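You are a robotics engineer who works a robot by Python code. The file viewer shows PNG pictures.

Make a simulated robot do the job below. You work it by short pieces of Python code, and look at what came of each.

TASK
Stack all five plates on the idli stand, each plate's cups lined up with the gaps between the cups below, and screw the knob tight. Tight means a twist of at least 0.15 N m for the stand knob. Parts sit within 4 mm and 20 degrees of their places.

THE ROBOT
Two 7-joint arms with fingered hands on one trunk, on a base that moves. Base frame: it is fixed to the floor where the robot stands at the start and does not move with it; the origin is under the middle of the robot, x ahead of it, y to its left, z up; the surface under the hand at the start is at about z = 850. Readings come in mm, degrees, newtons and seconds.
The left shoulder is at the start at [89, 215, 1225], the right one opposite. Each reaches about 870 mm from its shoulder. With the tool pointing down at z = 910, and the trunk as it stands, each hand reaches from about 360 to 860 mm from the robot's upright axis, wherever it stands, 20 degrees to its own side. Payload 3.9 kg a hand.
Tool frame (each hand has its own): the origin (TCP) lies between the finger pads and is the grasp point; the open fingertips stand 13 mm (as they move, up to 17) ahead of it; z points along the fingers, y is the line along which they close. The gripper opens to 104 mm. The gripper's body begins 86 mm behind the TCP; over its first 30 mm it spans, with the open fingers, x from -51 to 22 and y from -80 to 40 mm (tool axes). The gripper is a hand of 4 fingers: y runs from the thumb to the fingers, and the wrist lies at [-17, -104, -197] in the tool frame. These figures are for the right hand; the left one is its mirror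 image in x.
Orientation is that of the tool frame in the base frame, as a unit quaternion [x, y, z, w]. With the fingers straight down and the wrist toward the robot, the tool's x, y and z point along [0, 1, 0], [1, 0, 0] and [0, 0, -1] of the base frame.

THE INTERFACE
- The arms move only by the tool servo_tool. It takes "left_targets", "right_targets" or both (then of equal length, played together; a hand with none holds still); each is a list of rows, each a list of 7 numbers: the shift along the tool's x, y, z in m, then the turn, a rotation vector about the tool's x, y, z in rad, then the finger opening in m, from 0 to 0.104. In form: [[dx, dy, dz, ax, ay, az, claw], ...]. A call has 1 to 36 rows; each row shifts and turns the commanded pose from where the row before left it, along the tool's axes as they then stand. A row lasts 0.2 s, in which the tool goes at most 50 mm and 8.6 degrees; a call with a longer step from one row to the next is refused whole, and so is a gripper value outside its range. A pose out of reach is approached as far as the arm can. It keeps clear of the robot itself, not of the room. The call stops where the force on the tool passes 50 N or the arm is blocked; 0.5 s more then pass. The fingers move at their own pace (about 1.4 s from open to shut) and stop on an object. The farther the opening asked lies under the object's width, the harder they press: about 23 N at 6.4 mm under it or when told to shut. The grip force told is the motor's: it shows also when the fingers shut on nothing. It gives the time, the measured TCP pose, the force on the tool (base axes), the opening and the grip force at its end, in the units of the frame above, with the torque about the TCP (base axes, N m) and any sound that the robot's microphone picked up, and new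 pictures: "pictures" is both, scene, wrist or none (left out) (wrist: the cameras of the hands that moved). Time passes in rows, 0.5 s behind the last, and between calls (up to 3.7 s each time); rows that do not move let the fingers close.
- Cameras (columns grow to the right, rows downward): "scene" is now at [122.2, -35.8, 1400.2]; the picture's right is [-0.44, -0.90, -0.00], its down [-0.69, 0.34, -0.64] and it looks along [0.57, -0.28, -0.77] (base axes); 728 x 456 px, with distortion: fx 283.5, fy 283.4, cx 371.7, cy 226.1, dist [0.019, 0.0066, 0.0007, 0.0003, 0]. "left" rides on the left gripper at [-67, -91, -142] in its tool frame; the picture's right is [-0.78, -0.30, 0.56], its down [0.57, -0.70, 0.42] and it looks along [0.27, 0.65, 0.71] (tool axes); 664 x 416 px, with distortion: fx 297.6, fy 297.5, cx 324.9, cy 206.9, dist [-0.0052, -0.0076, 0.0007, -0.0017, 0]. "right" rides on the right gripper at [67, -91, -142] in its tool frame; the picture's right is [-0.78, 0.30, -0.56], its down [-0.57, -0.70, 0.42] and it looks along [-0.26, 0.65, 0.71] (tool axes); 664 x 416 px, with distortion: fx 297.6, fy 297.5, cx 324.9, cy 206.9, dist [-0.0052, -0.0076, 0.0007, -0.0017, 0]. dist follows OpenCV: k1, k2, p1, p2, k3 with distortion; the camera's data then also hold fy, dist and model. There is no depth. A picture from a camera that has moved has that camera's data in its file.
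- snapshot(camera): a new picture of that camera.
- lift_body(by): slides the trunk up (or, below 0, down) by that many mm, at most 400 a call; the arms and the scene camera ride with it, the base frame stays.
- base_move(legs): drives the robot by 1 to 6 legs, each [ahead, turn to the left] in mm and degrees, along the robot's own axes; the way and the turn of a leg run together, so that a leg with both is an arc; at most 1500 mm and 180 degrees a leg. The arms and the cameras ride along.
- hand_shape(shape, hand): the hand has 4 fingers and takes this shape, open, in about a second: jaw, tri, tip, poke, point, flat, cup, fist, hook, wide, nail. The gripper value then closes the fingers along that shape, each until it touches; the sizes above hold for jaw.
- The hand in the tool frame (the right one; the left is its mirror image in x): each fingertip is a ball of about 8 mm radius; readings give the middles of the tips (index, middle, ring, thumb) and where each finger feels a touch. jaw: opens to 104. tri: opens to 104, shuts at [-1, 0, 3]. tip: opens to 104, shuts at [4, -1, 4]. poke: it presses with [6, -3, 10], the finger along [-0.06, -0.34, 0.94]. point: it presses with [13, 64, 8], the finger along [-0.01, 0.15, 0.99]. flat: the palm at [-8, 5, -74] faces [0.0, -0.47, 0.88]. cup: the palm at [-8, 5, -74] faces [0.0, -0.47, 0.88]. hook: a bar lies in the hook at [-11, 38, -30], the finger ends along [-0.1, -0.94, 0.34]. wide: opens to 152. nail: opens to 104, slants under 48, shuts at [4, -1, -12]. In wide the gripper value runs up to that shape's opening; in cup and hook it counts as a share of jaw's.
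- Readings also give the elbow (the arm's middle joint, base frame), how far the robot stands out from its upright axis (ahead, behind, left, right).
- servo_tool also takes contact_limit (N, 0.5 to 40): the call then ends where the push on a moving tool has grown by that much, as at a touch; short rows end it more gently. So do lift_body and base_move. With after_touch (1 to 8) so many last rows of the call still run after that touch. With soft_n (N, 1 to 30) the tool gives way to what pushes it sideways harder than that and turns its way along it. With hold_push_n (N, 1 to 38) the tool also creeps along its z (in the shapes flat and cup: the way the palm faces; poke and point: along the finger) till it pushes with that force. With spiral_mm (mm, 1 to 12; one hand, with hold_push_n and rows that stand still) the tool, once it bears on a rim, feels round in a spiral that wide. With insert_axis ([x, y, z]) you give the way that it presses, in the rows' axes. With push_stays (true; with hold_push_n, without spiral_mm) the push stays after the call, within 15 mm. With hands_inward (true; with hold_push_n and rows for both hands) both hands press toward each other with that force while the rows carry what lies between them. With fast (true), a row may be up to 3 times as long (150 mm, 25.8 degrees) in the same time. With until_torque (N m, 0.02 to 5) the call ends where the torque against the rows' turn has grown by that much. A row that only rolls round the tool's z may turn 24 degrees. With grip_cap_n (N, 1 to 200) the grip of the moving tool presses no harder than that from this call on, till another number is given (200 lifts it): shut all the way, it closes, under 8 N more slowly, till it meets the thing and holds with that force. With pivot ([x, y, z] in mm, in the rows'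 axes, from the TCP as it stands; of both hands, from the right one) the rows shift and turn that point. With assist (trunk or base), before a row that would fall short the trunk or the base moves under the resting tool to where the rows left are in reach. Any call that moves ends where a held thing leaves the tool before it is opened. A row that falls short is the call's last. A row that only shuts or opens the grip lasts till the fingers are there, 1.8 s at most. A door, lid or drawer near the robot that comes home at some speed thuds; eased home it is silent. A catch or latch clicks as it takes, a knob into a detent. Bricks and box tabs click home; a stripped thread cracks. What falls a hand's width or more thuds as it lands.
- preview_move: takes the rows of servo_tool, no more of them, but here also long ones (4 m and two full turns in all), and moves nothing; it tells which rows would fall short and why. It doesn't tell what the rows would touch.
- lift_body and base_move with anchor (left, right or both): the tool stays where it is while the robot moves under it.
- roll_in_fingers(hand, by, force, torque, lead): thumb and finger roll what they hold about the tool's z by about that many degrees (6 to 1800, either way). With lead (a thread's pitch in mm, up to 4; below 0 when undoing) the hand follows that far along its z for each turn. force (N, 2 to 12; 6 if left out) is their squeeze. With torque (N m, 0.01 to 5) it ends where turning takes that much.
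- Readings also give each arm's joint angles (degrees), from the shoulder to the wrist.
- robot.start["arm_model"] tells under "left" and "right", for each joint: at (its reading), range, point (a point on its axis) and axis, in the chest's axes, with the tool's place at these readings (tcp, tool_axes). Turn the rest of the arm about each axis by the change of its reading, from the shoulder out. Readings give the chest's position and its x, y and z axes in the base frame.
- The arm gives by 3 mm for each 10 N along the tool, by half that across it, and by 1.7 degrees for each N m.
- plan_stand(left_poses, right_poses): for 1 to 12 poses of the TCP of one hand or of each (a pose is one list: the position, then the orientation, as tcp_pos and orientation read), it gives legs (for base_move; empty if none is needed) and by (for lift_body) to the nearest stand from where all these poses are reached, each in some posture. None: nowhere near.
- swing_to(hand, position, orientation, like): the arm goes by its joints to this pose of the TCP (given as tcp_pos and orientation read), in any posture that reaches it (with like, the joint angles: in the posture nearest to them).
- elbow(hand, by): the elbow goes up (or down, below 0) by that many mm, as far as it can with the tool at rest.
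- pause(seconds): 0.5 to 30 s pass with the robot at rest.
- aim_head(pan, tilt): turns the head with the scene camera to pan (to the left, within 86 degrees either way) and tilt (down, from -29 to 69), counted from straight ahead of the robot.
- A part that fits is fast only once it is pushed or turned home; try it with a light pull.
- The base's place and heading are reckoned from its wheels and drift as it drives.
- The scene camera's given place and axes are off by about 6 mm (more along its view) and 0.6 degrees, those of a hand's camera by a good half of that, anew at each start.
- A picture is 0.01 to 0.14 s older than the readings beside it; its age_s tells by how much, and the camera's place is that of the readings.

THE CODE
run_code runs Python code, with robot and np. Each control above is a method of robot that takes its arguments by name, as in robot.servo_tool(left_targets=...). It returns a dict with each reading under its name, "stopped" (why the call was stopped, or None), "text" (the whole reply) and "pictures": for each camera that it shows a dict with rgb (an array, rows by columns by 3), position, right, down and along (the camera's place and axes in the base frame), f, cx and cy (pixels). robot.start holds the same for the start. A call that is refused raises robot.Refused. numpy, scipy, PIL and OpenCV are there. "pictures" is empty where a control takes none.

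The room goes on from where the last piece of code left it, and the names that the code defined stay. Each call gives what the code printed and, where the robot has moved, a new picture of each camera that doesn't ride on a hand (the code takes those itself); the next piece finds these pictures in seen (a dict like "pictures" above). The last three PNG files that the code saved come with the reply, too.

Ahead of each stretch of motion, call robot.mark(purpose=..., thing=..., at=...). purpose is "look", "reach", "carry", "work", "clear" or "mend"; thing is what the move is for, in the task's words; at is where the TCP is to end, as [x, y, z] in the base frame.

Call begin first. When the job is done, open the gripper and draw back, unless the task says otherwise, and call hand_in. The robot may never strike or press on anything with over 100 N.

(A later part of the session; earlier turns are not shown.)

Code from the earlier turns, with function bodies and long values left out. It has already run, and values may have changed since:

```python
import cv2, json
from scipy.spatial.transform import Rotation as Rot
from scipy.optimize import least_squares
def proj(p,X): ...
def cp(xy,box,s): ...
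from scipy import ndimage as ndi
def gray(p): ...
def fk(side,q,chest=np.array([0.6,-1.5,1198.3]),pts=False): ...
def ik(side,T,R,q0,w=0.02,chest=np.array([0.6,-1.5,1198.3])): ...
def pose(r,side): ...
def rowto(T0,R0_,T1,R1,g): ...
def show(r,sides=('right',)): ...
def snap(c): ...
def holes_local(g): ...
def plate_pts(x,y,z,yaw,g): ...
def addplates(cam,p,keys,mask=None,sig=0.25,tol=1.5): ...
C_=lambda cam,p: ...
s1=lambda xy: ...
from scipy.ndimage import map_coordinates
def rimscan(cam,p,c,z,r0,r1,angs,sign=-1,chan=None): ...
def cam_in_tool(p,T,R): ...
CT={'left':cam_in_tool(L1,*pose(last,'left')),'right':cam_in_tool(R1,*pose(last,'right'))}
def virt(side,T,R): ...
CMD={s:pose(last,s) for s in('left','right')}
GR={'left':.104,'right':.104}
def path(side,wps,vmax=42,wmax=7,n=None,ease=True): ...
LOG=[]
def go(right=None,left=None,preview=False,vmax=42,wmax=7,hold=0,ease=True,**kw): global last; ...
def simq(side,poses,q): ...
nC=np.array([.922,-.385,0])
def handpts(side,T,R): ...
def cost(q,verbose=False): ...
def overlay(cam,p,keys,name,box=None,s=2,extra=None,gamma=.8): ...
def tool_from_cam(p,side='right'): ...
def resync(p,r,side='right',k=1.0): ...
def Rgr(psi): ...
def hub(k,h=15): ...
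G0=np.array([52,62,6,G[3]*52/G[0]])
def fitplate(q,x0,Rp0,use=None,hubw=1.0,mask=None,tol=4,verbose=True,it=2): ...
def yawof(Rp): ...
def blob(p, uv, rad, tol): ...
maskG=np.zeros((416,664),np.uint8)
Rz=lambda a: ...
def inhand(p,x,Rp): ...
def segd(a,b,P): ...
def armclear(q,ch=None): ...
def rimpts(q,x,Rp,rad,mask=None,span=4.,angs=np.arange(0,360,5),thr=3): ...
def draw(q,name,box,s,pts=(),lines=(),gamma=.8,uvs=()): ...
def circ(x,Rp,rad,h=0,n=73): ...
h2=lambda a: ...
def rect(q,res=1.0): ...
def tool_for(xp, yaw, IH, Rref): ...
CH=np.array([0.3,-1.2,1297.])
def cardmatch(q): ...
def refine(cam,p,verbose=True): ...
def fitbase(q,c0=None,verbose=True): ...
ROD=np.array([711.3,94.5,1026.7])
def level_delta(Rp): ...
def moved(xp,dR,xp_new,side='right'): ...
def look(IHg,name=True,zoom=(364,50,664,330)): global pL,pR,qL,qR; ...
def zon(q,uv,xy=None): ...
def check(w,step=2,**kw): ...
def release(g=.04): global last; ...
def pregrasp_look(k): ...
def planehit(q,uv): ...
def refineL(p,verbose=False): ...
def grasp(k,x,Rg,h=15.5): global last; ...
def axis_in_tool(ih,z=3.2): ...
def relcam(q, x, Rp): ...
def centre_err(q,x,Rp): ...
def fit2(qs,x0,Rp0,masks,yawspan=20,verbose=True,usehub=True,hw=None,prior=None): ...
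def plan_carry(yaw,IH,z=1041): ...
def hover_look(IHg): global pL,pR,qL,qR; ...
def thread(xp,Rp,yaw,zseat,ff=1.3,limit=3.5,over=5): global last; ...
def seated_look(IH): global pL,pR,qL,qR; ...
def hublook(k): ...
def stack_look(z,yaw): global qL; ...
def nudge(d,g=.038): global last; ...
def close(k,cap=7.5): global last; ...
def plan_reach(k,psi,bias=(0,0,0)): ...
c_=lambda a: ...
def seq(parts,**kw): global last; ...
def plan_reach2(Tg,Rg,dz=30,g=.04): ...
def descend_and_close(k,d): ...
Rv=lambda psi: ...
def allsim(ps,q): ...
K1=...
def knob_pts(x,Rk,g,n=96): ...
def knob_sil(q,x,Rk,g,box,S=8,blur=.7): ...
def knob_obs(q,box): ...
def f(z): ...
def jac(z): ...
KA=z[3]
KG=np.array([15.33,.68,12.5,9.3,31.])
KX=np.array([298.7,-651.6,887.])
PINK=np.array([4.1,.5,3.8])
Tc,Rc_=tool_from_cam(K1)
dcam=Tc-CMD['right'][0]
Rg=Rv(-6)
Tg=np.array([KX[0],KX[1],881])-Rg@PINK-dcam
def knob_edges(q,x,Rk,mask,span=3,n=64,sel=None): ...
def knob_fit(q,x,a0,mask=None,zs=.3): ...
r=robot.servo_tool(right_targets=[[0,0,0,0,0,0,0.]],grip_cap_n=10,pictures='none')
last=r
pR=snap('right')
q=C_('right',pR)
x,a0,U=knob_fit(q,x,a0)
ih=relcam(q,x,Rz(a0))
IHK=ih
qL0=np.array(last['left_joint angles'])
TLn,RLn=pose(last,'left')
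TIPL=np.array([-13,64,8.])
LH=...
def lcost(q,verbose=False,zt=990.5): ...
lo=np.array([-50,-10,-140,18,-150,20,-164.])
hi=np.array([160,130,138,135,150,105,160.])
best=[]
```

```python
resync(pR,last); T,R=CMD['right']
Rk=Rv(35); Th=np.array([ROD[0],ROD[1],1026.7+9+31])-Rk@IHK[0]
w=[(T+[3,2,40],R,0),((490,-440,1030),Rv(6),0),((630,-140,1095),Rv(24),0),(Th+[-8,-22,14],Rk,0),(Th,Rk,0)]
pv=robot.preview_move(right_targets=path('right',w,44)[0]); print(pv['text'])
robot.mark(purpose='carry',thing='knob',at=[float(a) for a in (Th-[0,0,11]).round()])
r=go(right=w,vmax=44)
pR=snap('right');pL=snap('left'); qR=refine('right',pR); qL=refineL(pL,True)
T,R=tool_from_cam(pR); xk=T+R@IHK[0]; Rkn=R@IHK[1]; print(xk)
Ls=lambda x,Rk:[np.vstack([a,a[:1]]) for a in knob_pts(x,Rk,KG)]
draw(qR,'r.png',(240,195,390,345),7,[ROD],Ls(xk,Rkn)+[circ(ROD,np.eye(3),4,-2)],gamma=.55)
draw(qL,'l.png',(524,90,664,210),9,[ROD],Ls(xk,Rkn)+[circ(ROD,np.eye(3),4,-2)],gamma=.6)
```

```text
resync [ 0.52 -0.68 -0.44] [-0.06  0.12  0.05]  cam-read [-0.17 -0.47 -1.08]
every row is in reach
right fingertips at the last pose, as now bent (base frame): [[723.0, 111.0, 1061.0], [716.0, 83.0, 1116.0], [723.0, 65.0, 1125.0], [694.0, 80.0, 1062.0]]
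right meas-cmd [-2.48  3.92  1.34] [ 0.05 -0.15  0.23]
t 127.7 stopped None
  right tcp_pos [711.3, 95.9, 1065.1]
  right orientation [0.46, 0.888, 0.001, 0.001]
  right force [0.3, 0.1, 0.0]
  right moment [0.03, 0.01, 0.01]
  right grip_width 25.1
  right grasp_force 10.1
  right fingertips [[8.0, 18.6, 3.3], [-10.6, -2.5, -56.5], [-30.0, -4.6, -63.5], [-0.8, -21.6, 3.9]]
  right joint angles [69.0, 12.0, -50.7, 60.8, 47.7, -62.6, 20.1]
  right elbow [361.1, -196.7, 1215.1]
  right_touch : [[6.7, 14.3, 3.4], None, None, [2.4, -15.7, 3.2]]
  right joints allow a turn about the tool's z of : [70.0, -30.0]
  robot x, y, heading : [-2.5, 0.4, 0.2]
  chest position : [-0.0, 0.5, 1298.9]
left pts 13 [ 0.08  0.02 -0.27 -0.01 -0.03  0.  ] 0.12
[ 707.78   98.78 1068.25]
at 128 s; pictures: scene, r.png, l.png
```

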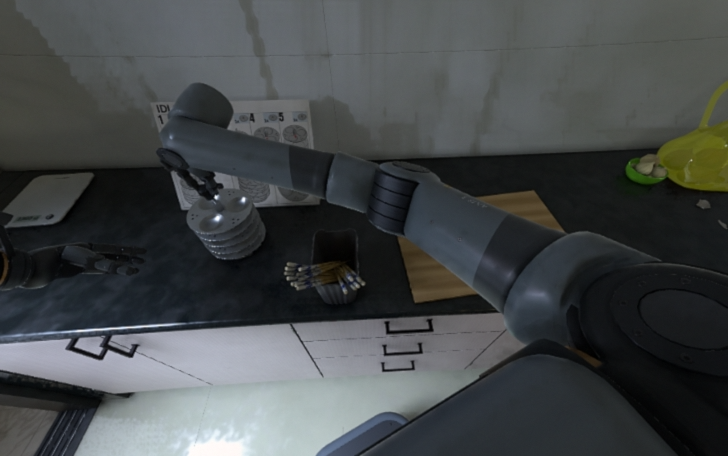

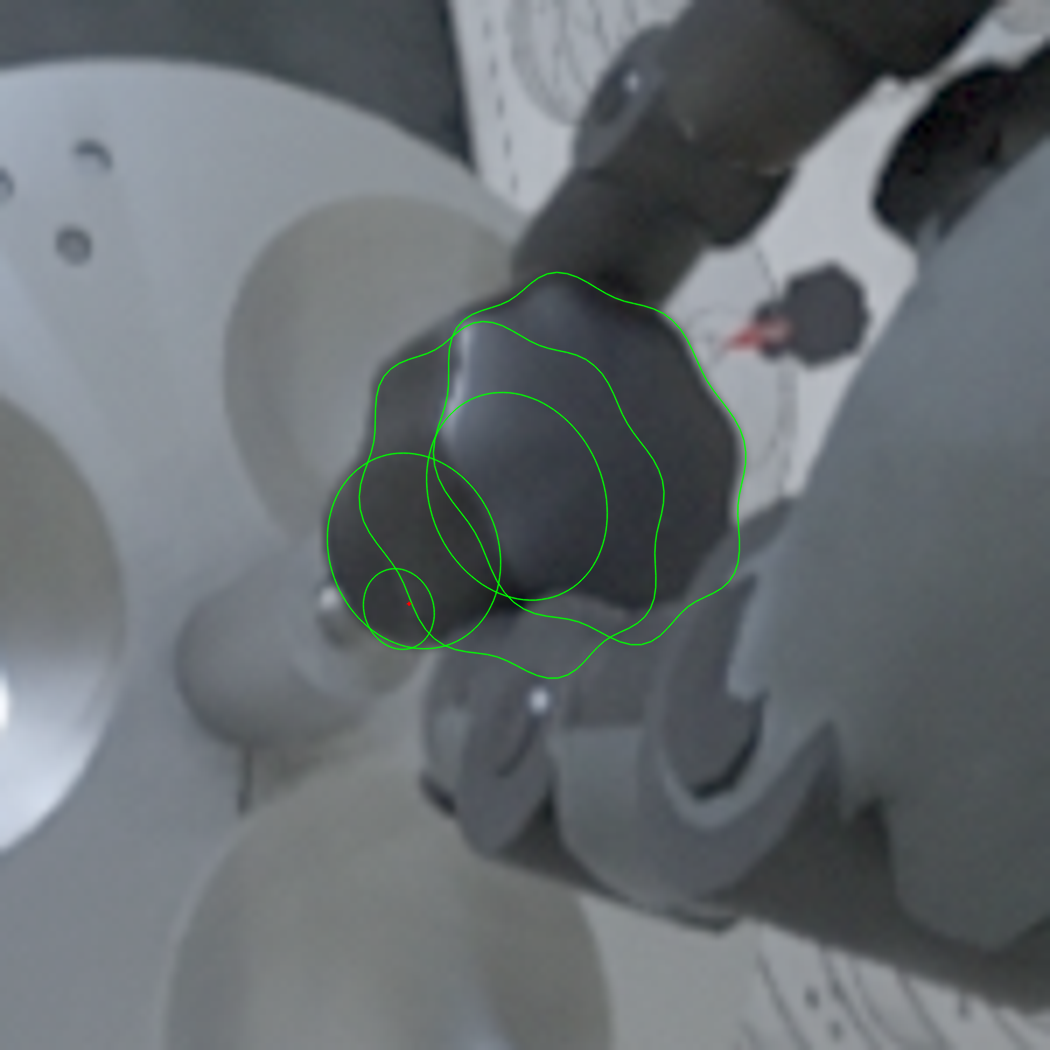

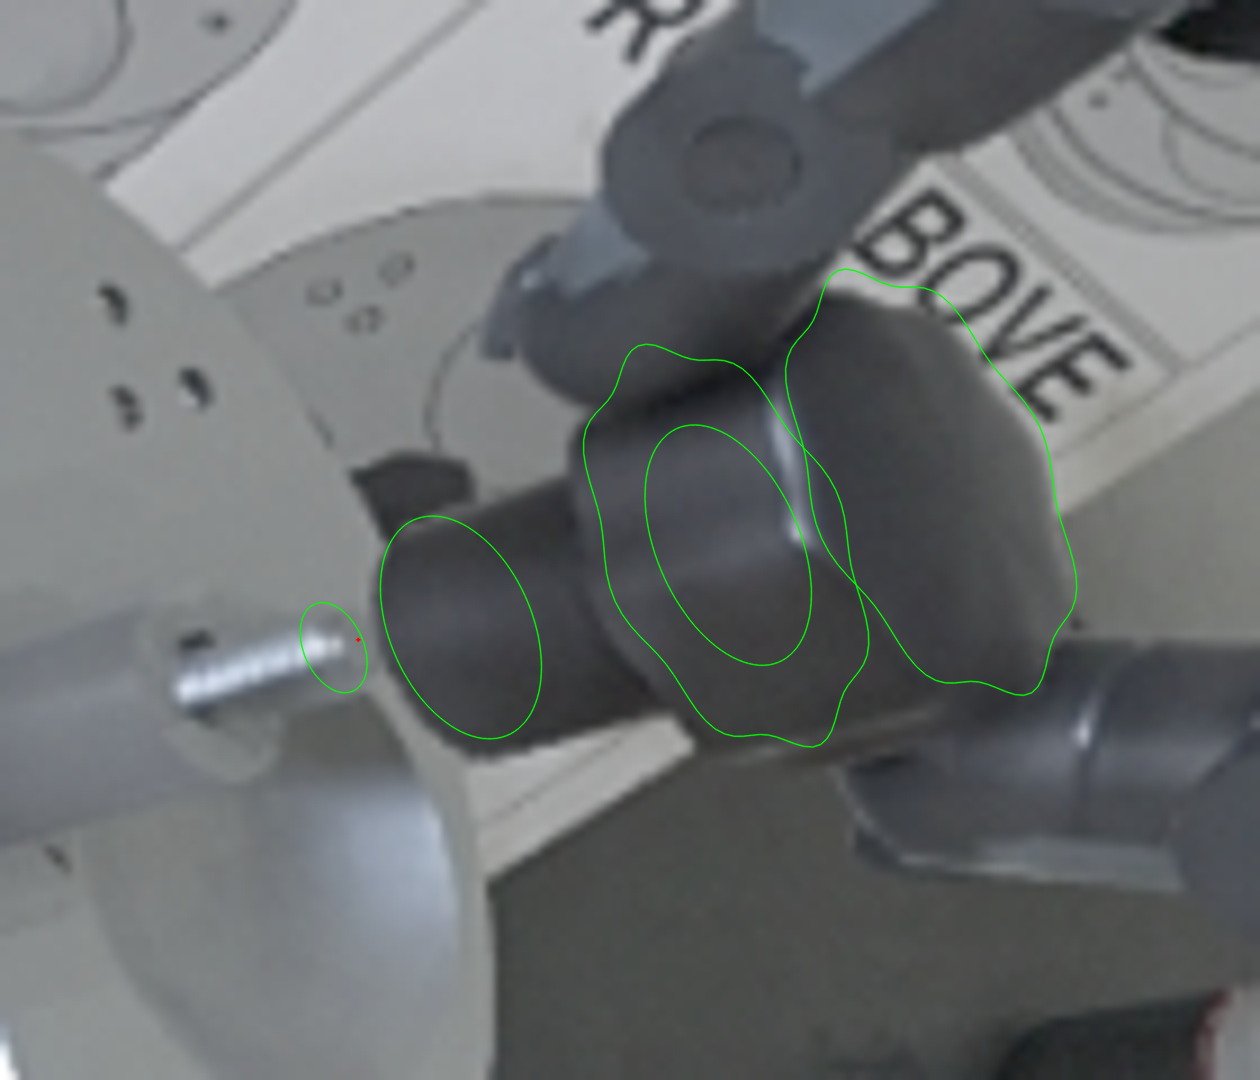

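```python
def knob_local(g):
    r0,a,th,rn,H=g; t=np.linspace(0,2*np.pi,96,endpoint=False); rr=r0+a*np.cos(8*t); P=[np.c_[rr*np.cos(t),rr*np.sin(t),0*t],np.c_[rr*np.cos(t),rr*np.sin(t),0*t-th]]
    for f in (1,.8,.6,.4,.2): P.append(np.c_[rn*np.cos(t),rn*np.sin(t),0*t-(th+f*(H-th))])
    return np.vstack(P)
def sil_edges(q,x,Rk,g,span,bad=None,thr=3.5):
    uv=proj(q,knob_local(g)@Rk.T+x); box=(int(uv[:,0].min())-8,int(uv[:,1].min())-8,int(uv[:,0].max())+9,int(uv[:,1].max())+9)
    S=knob_sil(q,x,Rk,g,box,blur=1.0); l=(uv-box[:2]).T[::-1]; v=map_coordinates(S,l,order=1); gy,gx=np.gradient(S)
    N=-np.c_[map_coordinates(gx,l,order=1),map_coordinates(gy,l,order=1)]; a=gray(q); out=[]
    for i in np.where(v<.56)[0]:
        if not(6<uv[i,0]<a.shape[1]-6): continue
        if bad is not None and bad[int(uv[i,1]),int(uv[i,0])]: continue
        nn=N[i]/np.linalg.norm(N[i]); ss=np.arange(-span-2,span+2.01,.2); pts=uv[i]+ss[:,None]*nn
        w=map_coordinates(a,[pts[:,1],pts[:,0]],order=1,mode='nearest'); d=ndi.gaussian_filter1d(w,3,order=1)*5; d[np.abs(ss)>span]=0; j=d.argmax()
        if d[j]>thr and abs(ss[j])<span-.1: out.append((i,uv[i]+ss[j]*nn,nn))
    return out
def knob_fit6(qs,bads,x,Rk,freeg=False,spans=(5,3,2,1.5)):
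    g=KG.copy(); x=np.array(x,float)
    for span in spans:
        E=[sil_edges(q,x,Rk,g,span,b) for q,b in zip(qs,bads)]
        def f(p):
            gg=g+(np.r_[p[6],0,p[7],p[8],p[9]] if freeg else 0); P=knob_local(gg)@(Rot.from_rotvec(p[3:6]).as_matrix()@Rk).T+p[:3]
            res=[((proj(q,P[[o[0] for o in e]])-np.array([o[1] for o in e]))*np.array([o[2] for o in e])).sum(1) for q,e in zip(qs,E) if e]
            return np.r_[np.concatenate(res),(gg-KG)*.3,p[3:6]*1.]
        s=least_squares(f,np.r_[x,np.zeros(7 if freeg else 3)],loss='cauchy',f_scale=.4,x_scale=[1,1,1,.05,.05,.05]+[1]*(4 if freeg else 0))
        x=s.x[:3];Rk=Rot.from_rotvec(s.x[3:6]).as_matrix()@Rk
        if freeg: g=g+np.r_[s.x[6],0,s.x[7],s.x[8],s.x[9]]
    print('top',x,'bottom',x-Rk[:,2]*g[4],'tilt',np.degrees(Rk[:2,2]),'yaw',round(np.degrees(np.arctan2(Rk[1,0],Rk[0,0]))%45,1),'n',[len(e) for e in E],'med',np.median(np.abs(s.fun)).round(2),g if freeg else '')
    return x,Rk,g,E
def polymask(polys):
    m=np.zeros((416,664),np.uint8)
    for p_ in polys: cv2.fillPoly(m,[np.array(p_).round().astype(np.int32)],1)
    return m
badR=polymask([[cp(a,(240,195),7) for a in [(500,250),(690,250),(675,320),(505,310)]],[cp(a,(240,195),7) for a in [(420,650),(520,590),(650,595),(730,520),(800,520),(800,750),(420,750)]]])
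badL=polymask([[cp(a,(524,90),9) for a in [(560,420),(560,250),(830,230),(815,305),(760,380)]],[cp(a,(524,90),9) for a in [(720,730),(880,690),(1050,630),(1150,630),(1150,820),(720,820)]],[cp(a,(524,90),9) for a in [(340,440),(480,440),(470,520),(385,545)]]])
mkP=maskG.copy(); mkP[215:295,280:350]=1
def right_on_plate(pR,yaw=86.8):
    q=C_('right',pR); xq,Rq=fit2([q],[711,95.1,990.2],Rz(yaw),[mkP],yawspan=12,usehub=False)
    q=dict(q); q['position']=np.array(q['position'])+([711.0,95.1,989.9]-xq); return q,xq,Rq
qR,xq,Rq=right_on_plate(pR)
xk,Rkn,g,E=knob_fit6([qR,qL],[badR,badL],xk+[-1,0,-1],Rkn,True)
KG=g
draw(qR,'r.png',(170,170,400,400),4.5,np.vstack([ROD,holes_local(G0)@Rq.T+[711.0,95.1,989.9]]),Ls(xk,Rkn),gamma=.55,uvs=[o[1] for o in E[0]])
draw(qL,'l.png',(524,90,664,210),9,[ROD],Ls(xk,Rkn),gamma=.6,uvs=[o[1] for o in E[1]])
```

```text
plate [711.65  96.19 991.49] tilt [ 0.69 -0.08] yaw 86.7 n [(6, 31)] med 0.04
top [ 706.55   98.6  1067.28] bottom [ 707.09   97.96 1036.63] tilt [-1.   1.2] yaw 23.4 n [72, 100] med 0.13 [15.27  0.68 13.02  9.83 30.66]
at 128 s; pictures: r.png, l.png
```

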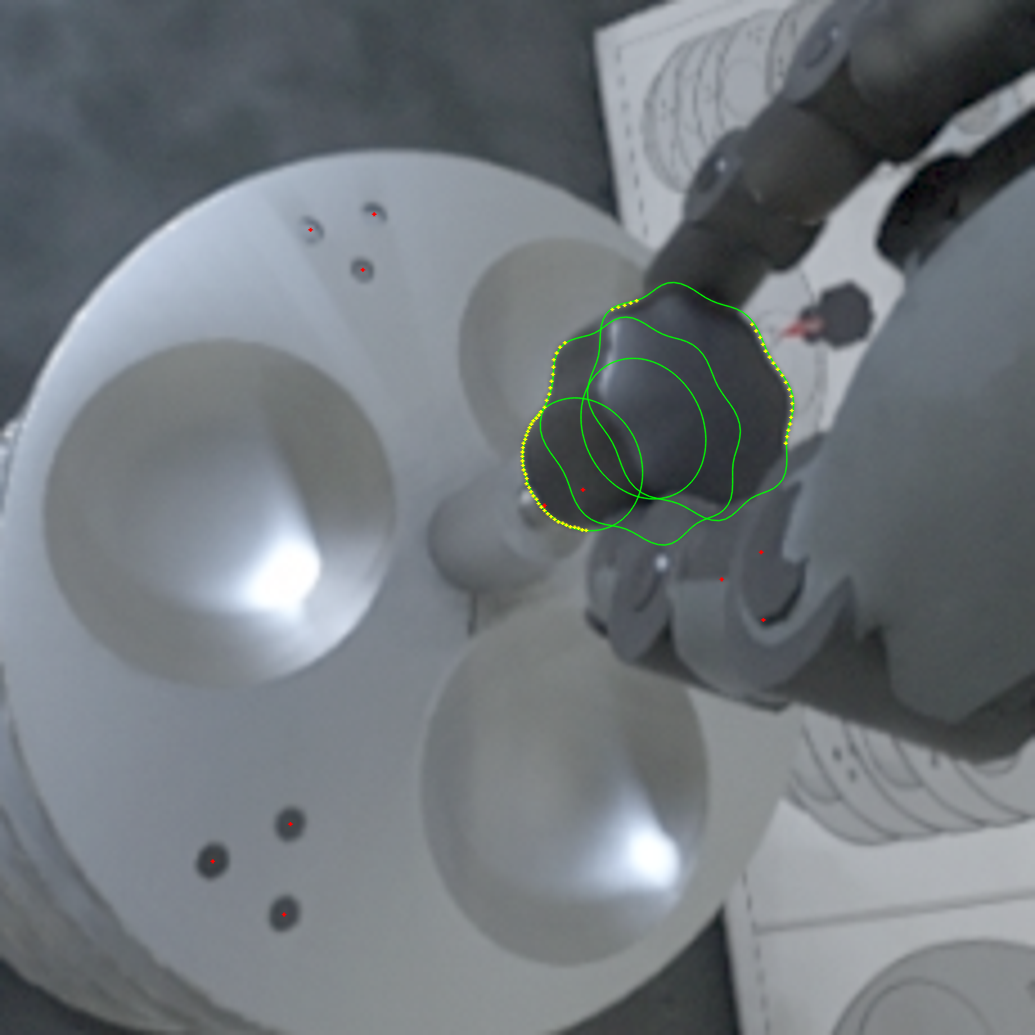

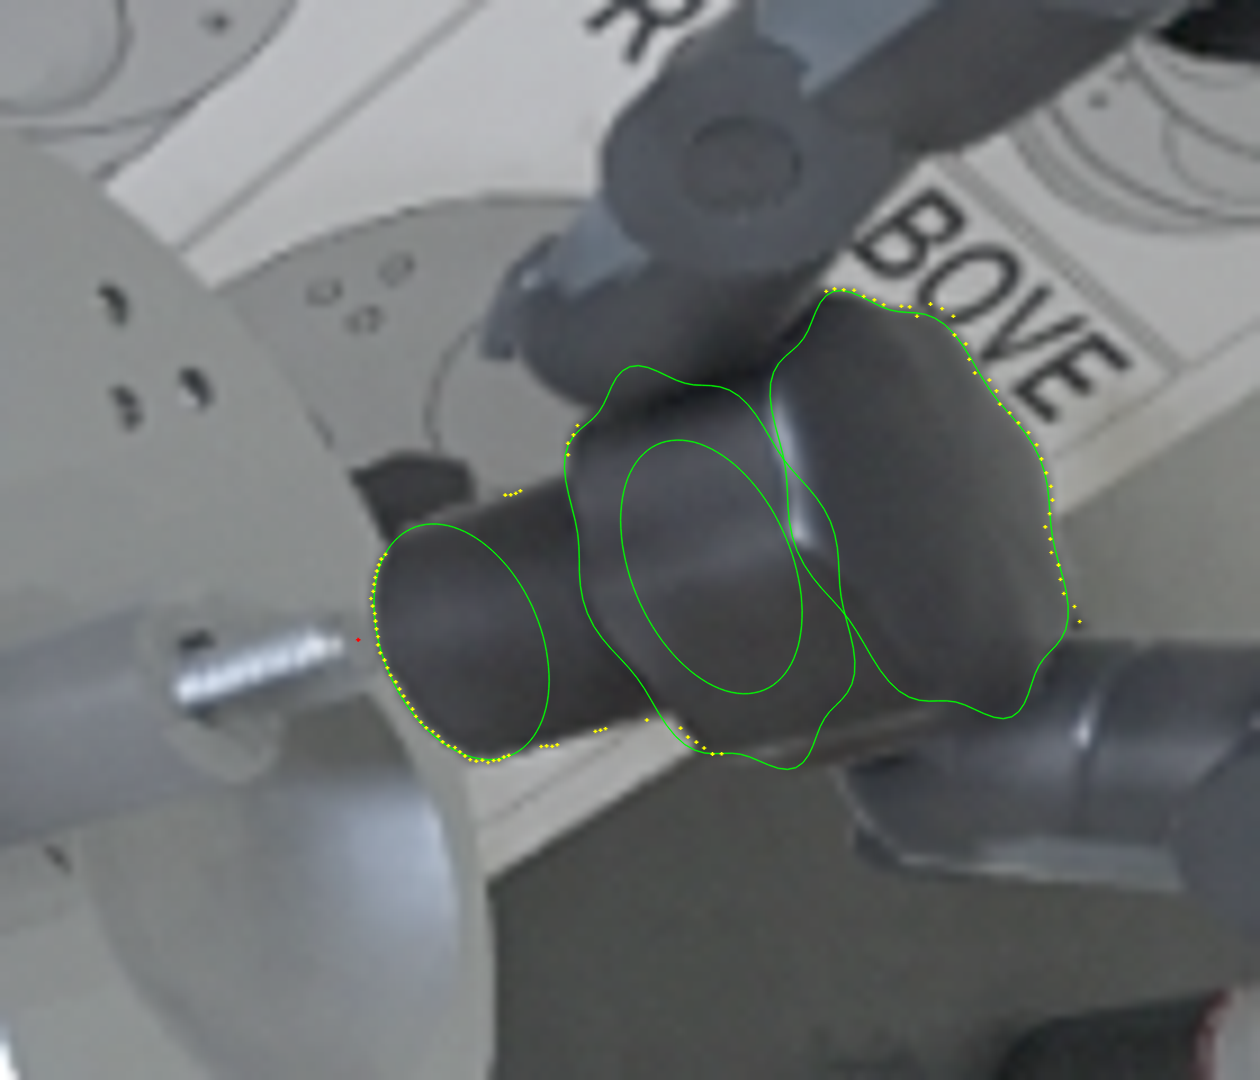

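```python
xb=xk-Rkn[:,2]*KG[4]; dR=level_delta(Rkn); Tk0=pose(last,'right')
A=moved(xb,dR,[ROD[0],ROD[1],1031]); B=moved(xb,dR,[ROD[0],ROD[1],1017])
r=seq([([(*A,0.)],4,False),([(*B,0.)],2,False)],contact_limit=2.5)
def knob_look(x0,Rk0,bads=None,plate=True):
    global pR,pL,qR,qL
    pR=snap('right');pL=snap('left'); qL=refineL(pL); qR,xq,Rq=right_on_plate(pR)
    sh=np.round(proj(qL,x0)[0]-uvK0).astype(int); bl=np.roll(badL,(sh[1],sh[0]),(0,1))
    x,Rk,g,E=knob_fit6([qR,qL],[badR,bl],x0,Rk0)
    draw(qR,'r.png',(170,170,400,400),4.5,[ROD],Ls(x,Rk),gamma=.55,uvs=[o[1] for o in E[0]])
    draw(qL,'l.png',(504,100,644,220),9,[ROD],Ls(x,Rk),gamma=.6,uvs=[o[1] for o in E[1]])
    return x,Rk
uvK0=proj(qL,xk)[0]
T,R=pose(r,'right'); x0=T+R@Tk0[1].T@(xk-Tk0[0]); xk,Rkn=knob_look(x0,dR@Rkn)
```

```text
meas-cmd [-3.27  2.75  2.22]
t 130.4 stopped stopped in row 10 (right hand): the force on the tool changed by as much as was asked; the commanded pose now lies on the row's line, as far along as the tool got
  right tcp_pos [715.2, 90.7, 1046.1]
  right orientation [0.461, 0.887, 0.003, -0.01]
  right force [-1.2, 2.4, -1.2]
  right moment [0.01, 0.01, 0.02]
  right grip_width 25.1
  right grasp_force 10.0
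  right fingertips [[8.0, 18.6, 3.3], [-10.6, -2.5, -56.5], [-30.0, -4.6, -63.5], [1.1, -21.6, 3.5]]
  right joint angles [68.2, 11.3, -50.3, 57.8, 49.0, -60.4, 18.0]
  right elbow [362.4, -195.9, 1211.8]
  right_touch : [[7.8, 13.8, 4.0], None, None, [1.2, -15.9, 3.1]]
  right joints allow a turn about the tool's z of : [60.0, -30.0]
  robot x, y, heading : [-2.5, 0.4, 0.2]
  chest position : [-0.2, 1.0, 1298.9]
  stopped in row 10 (right hand) : the force on the tool changed by as much as was asked; the commanded pose now lies on the row's line, as far along as the tool got
plate [711.76  94.64 989.58] tilt [0.29 0.11] yaw 86.7 n [(6, 33)] med 0.04
top [ 710.45   95.   1049.36] bottom [ 710.75   94.73 1018.71] tilt [-0.56  0.49] yaw 24.9 n [73, 110] med 0.29
at 130 s; pictures: scene, r.png, l.png
```

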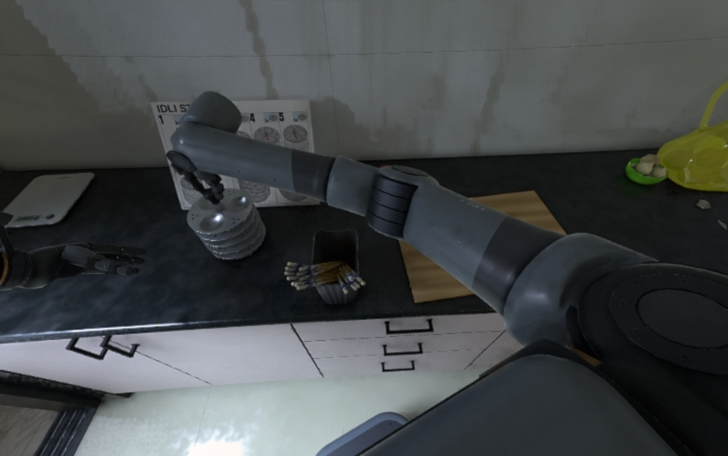

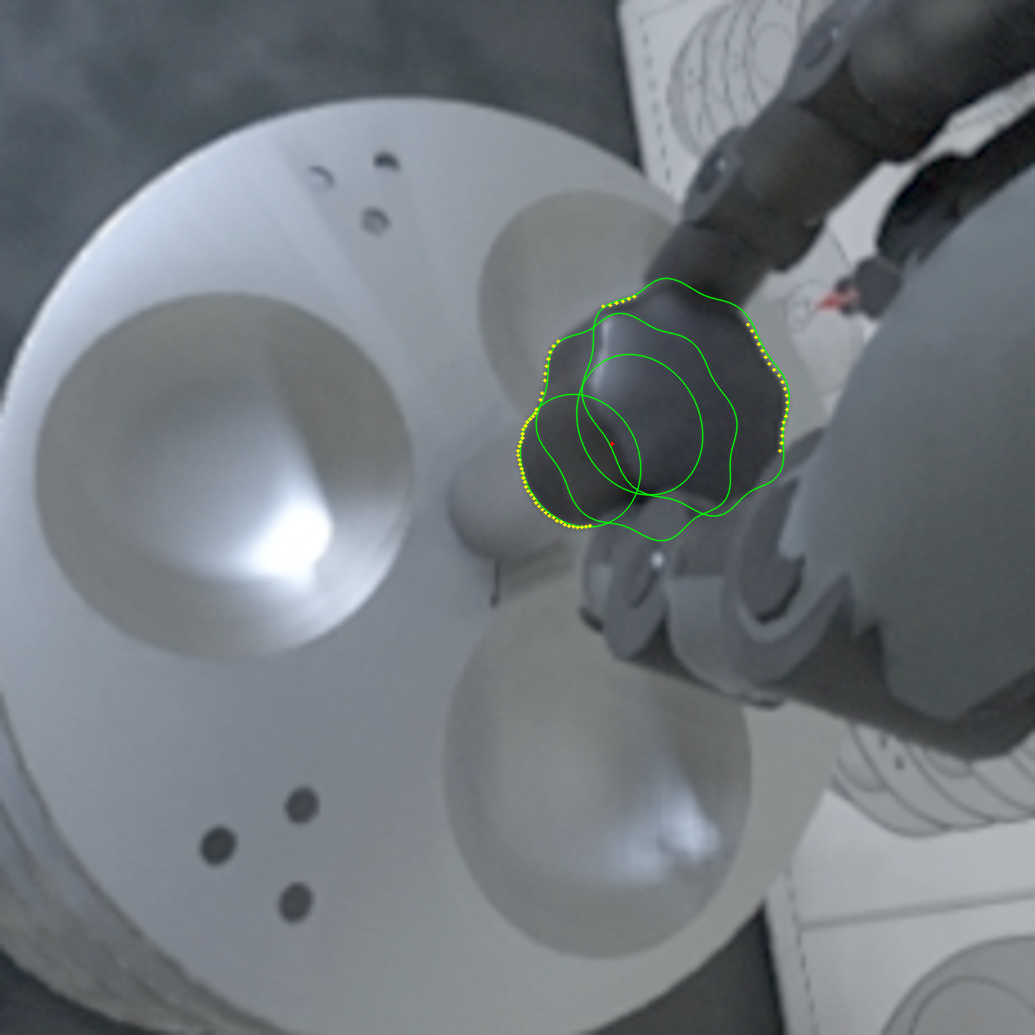

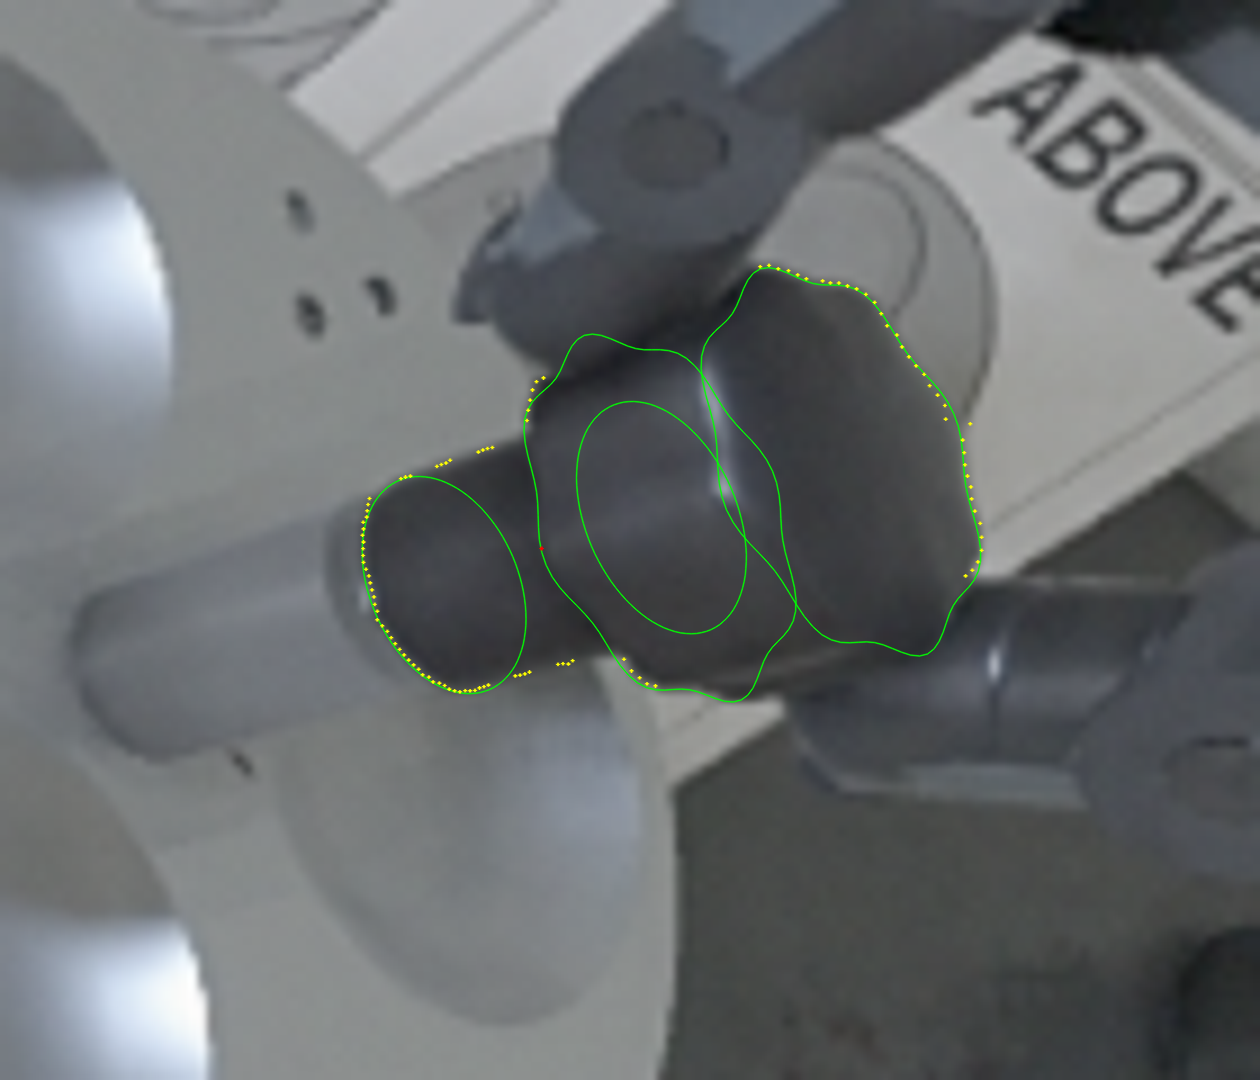

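```python
robot.mark(purpose='work',thing='knob',at=[715,91,1042])
T,R=CMD['right']
rows=[[float(a) for a in rowto(T,R,T+[-.4,.9,0],R,0.)]]+[[0,0,0,0,0,0,0.]]*3
r=robot.servo_tool(right_targets=rows,hold_push_n=3,pictures='none'); last=r; show(r); CMD['right']=pose(r,'right')
xk,Rkn=knob_look(xk,Rkn)
```

```text
t 131.4 stopped None
  right tcp_pos [715.1, 90.8, 1045.7]
  right orientation [0.461, 0.888, 0.005, -0.009]
  right force [-1.1, 1.6, 2.2]
  right moment [0.0, 0.04, -0.01]
  right grip_width 25.1
  right grasp_force 10.6
  right fingertips [[8.0, 18.6, 3.3], [-10.6, -2.5, -56.5], [-30.0, -4.6, -63.5], [0.0, -22.1, 3.2]]
  right joint angles [68.2, 11.1, -50.4, 57.6, 48.8, -60.2, 18.0]
  right elbow [362.3, -194.1, 1212.3]
  left_mean force : [0.18, 0.26, -0.13]
  right_mean force : [-1.13, 1.34, 2.53]
  right_touch : [[8.1, 14.0, 2.8], None, None, [1.7, -15.8, 2.6]]
  right joints allow a turn about the tool's z of : [60.0, -30.0]
  robot x, y, heading : [-2.5, 0.4, 0.2]
  chest position : [-1.1, 0.6, 1299.9]
plate [712.66  95.07 990.13] tilt [ 0.47 -0.02] yaw 86.8 n [(6, 33)] med 0.05
top [ 710.42   95.19 1049.42] bottom [ 710.8    94.69 1018.77] tilt [-0.71  0.93] yaw 24.1 n [71, 112] med 0.27
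at 131 s; pictures: scene, r.png, l.png
```

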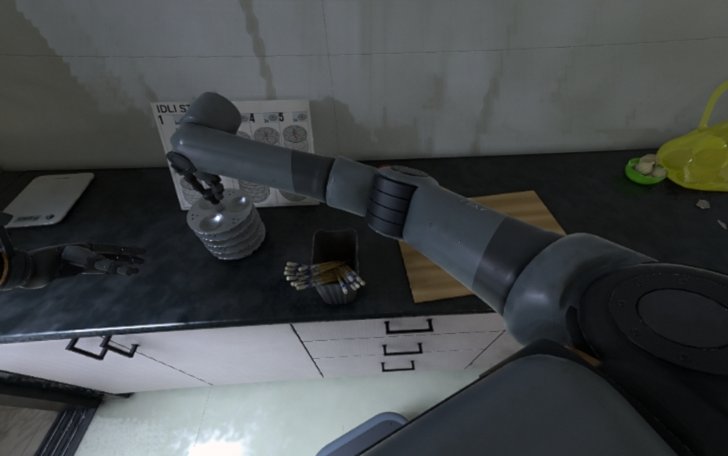

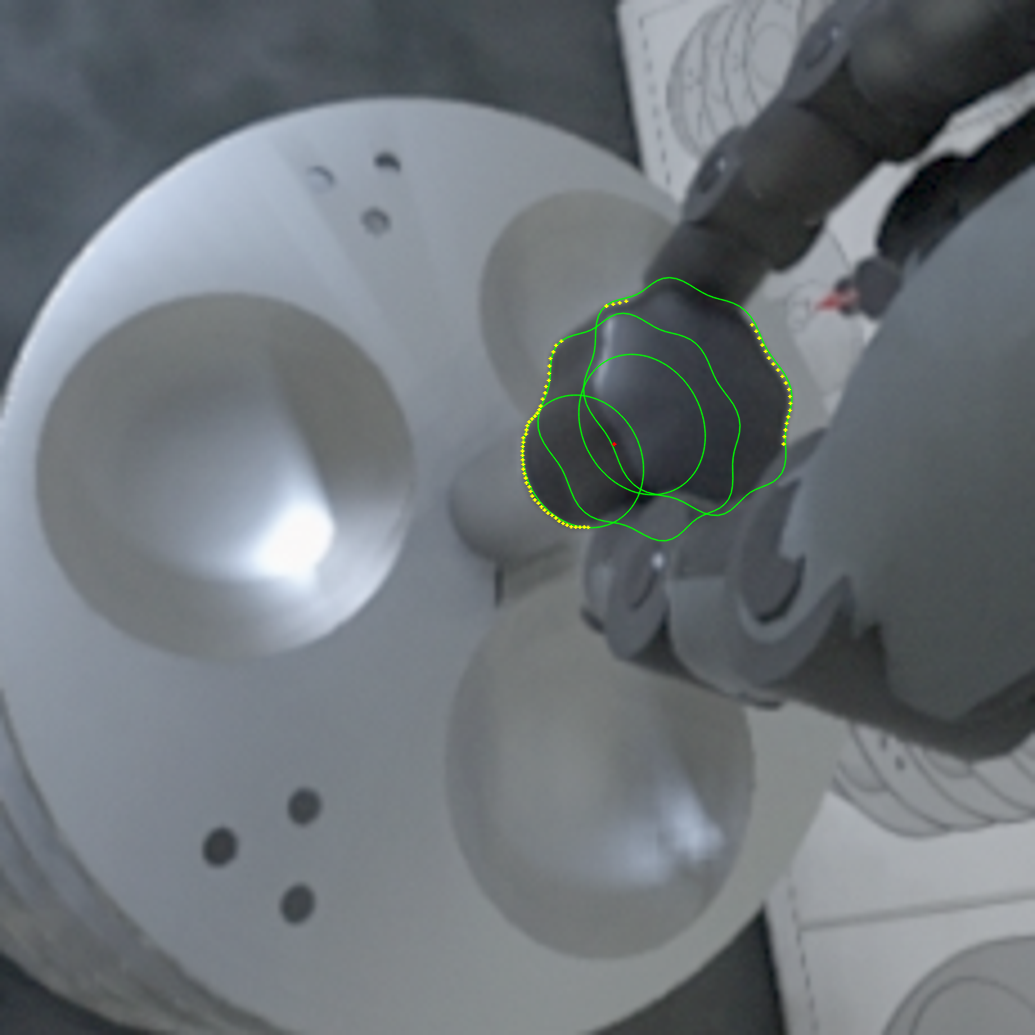

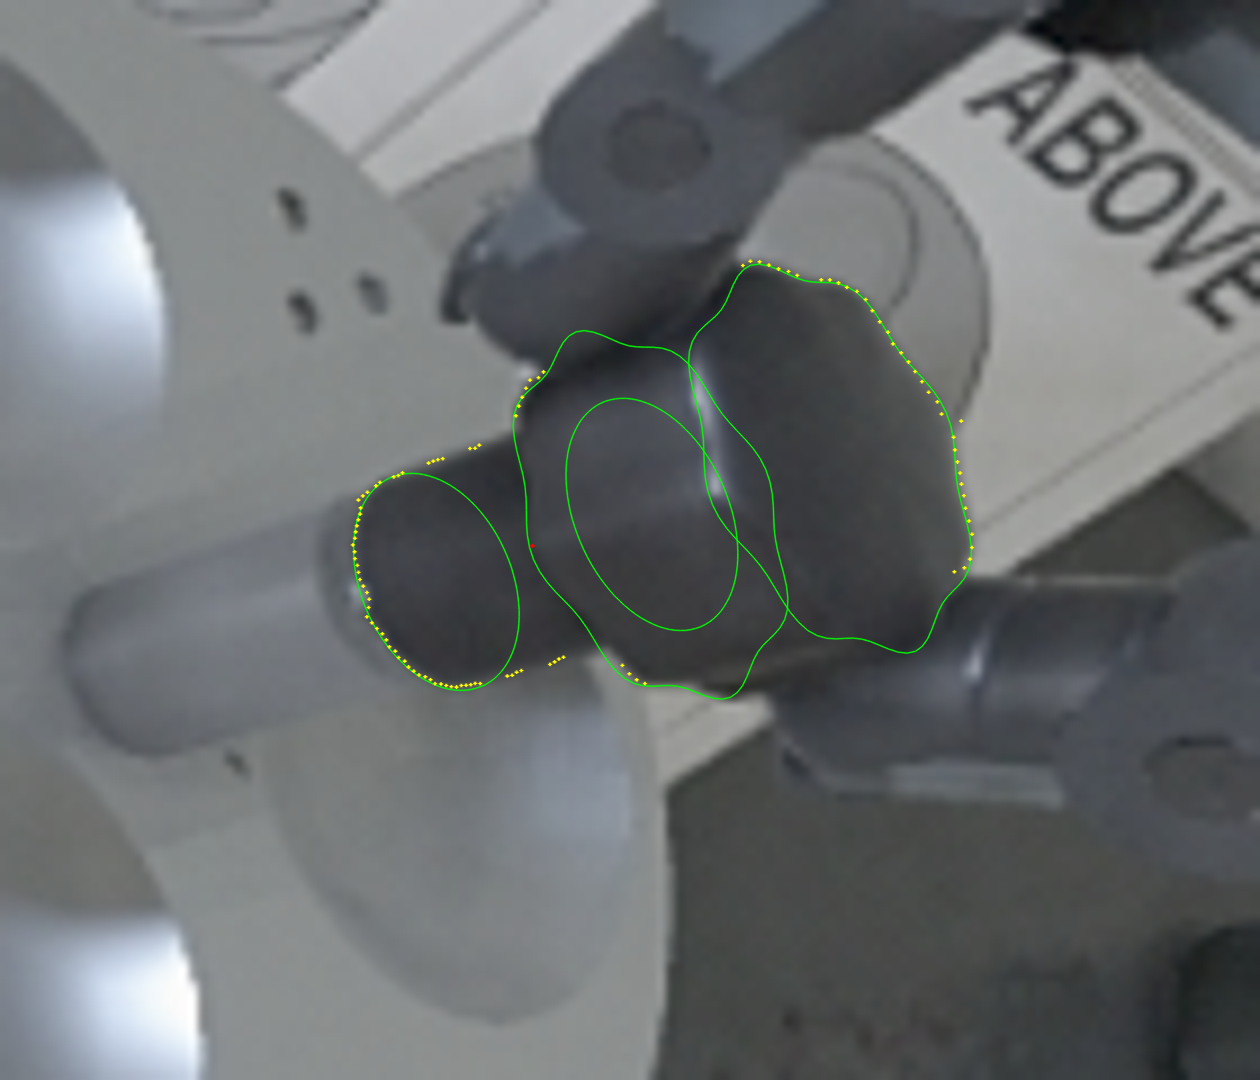

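```python
def roll(**kw):
    global last
    r=robot.roll_in_fingers(hand='right',**kw); last=r; LOG.append(r); show(r); CMD['right']=pose(r,'right'); return r
r=roll(by=180,lead=1.25,force=6,torque=.1)
xk,Rkn=knob_look(xk,Rkn)
```

```text
t 159.7 stopped None
  right tcp_pos [710.7, 94.0, 1042.9]
  right orientation [0.676, 0.737, 0.004, -0.016]
  right force [0.7, 0.0, 0.4]
  right moment [0.01, -0.04, 0.04]
  right grip_width 36.4
  right grasp_force 0.1
  right fingertips [[9.5, 24.9, 4.0], [-10.6, -3.3, -46.4], [-29.7, -6.8, -53.3], [-0.1, -28.0, 3.0]]
  right joint angles [64.9, 2.3, -45.3, 55.6, 22.4, -72.2, 50.4]
  right elbow [343.2, -155.0, 1191.7]
  left_mean force : [0.0, 0.07, 0.12]
  right_mean force : [-0.44, -0.04, 0.26]
  robot x, y, heading : [-2.5, 0.4, 0.2]
  chest position : [0.8, 0.2, 1299.0]
  fingers rolled : 180.0
  strokes : 4
plate [711.54  93.62 990.69] tilt [ 0.49 -0.06] yaw 86.7 n [(6, 33)] med 0.04
top [ 710.64   95.14 1048.71] bottom [ 710.9    94.57 1018.05] tilt [-0.5   1.07] yaw 37.8 n [66, 113] med 0.12
at 160 s; pictures: scene, r.png, l.png
```

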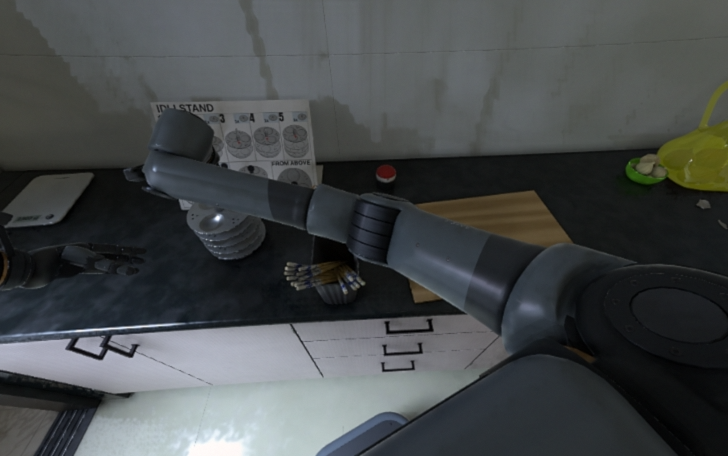

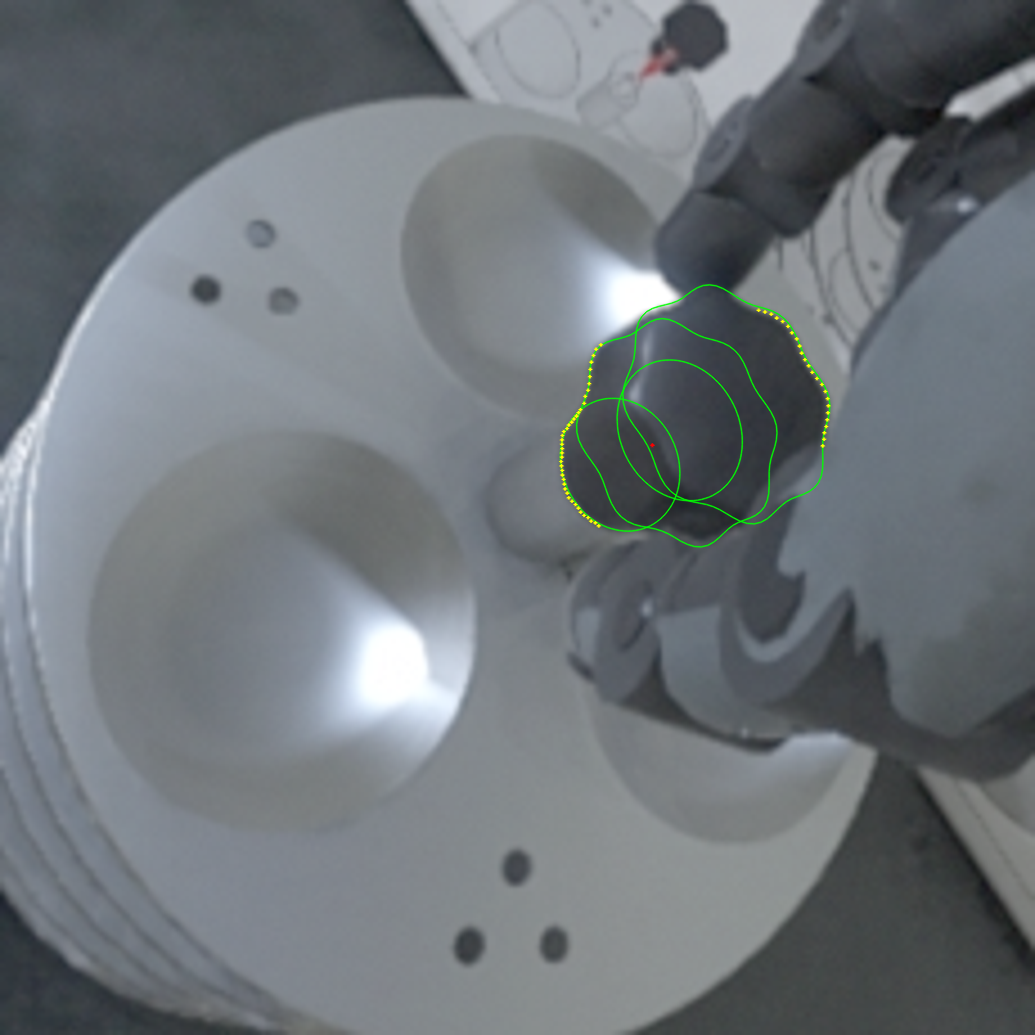

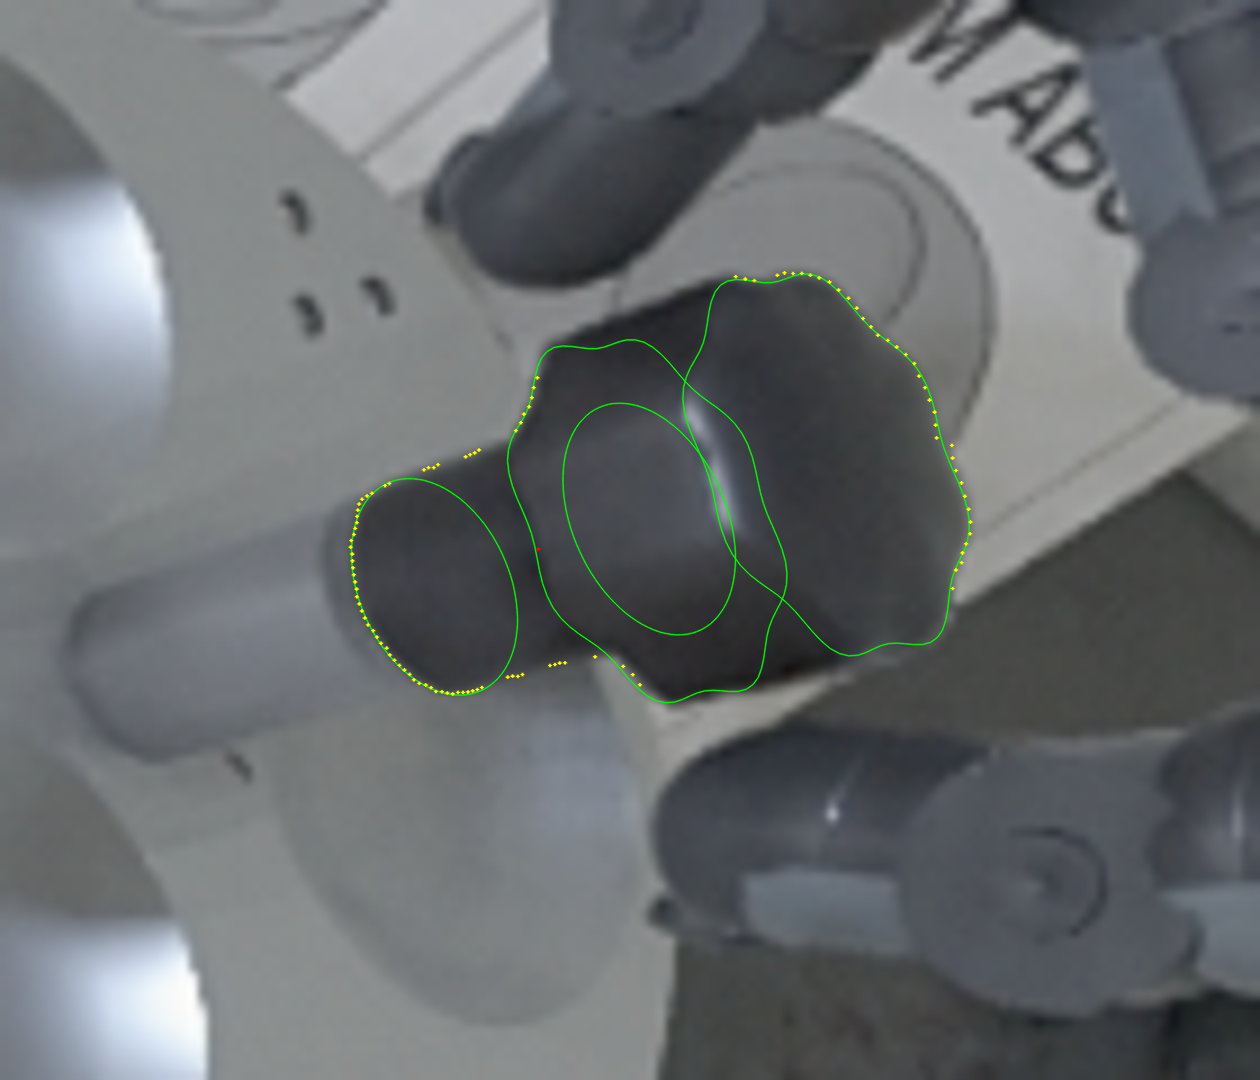

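```python
q_=C_('right',pR); ih=relcam(qR,xk,Rkn); print('knob top in tool',ih[0])
KAX=np.array([711.5,94.5]); PINK=np.array([4.1,-.6,3.6])
def kpose(psi,ztop,off=(0,0)):
    R=Rv(psi); return np.array([KAX[0]+off[0],KAX[1]+off[1],ztop-6.8])-R@PINK,R
CMD['right']=pose(last,'right'); GR['right']=.044
T,R=CMD['right']; rows=[]; c=(T,R)
for psi in list(range(15,70,10))+list(range(55,-45,-10)):
    n=kpose(psi,1048.7); rows.append([float(a) for a in rowto(*c,*n,.044)]); c=n
print(robot.preview_move(right_targets=rows)['text'])
q=np.array(last['right_joint angles'])
for psi in (20,40,55,65,40,10,-10,-25,-35):
    q,e=ik('right',*kpose(psi,1048.7),q,chest=CH); print(psi,q.round(0),round(e,1),fk('right',q,CH,True)[2][3].round(0),round(armclear(q)))
```

```text
knob top in tool [ 0.77  0.61 -5.92]
every row is in reach
right fingertips at the last pose, as now bent (base frame): [[736.0, 84.0, 1042.0], [701.0, 84.0, 1092.0], [687.0, 71.0, 1100.0], [687.0, 107.0, 1043.0]]
20 [ 64.   5. -45.  58.  30. -67.  34.] 0.0 [ 349. -175. 1188.] 159
40 [ 66.   7. -42.  56.  44. -63.   8.] 0.0 [ 355. -180. 1198.] 170
55 [ 70.   6. -39.  48.  57. -63. -14.] 0.0 [ 360. -170. 1217.] 186
65 [ 76.   3. -36.  36.  66. -64. -31.] 0.0 [ 363. -149. 1242.] 204
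40 [ 65.   5. -38.  55.  41. -64.   6.] 0.0 [ 351. -173. 1192.] 163
10 [ 63.   1. -41.  56.  19. -72.  43.] 0.0 [ 342. -155. 1181.] 149
-10 [ 67.  -4. -43.  48.  12. -79.  63.] 0.0 [ 339. -127. 1193.] 154
-25 [ 73.  -9. -43.  36.  11. -82.  77.] 0.0 [ 335.  -95. 1217.] 166
-35 [ 82. -15. -48.  19.  19. -80.  86.] 0.1 [ 324.  -56. 1253.] 191
at 160 s; pictures: scene
```

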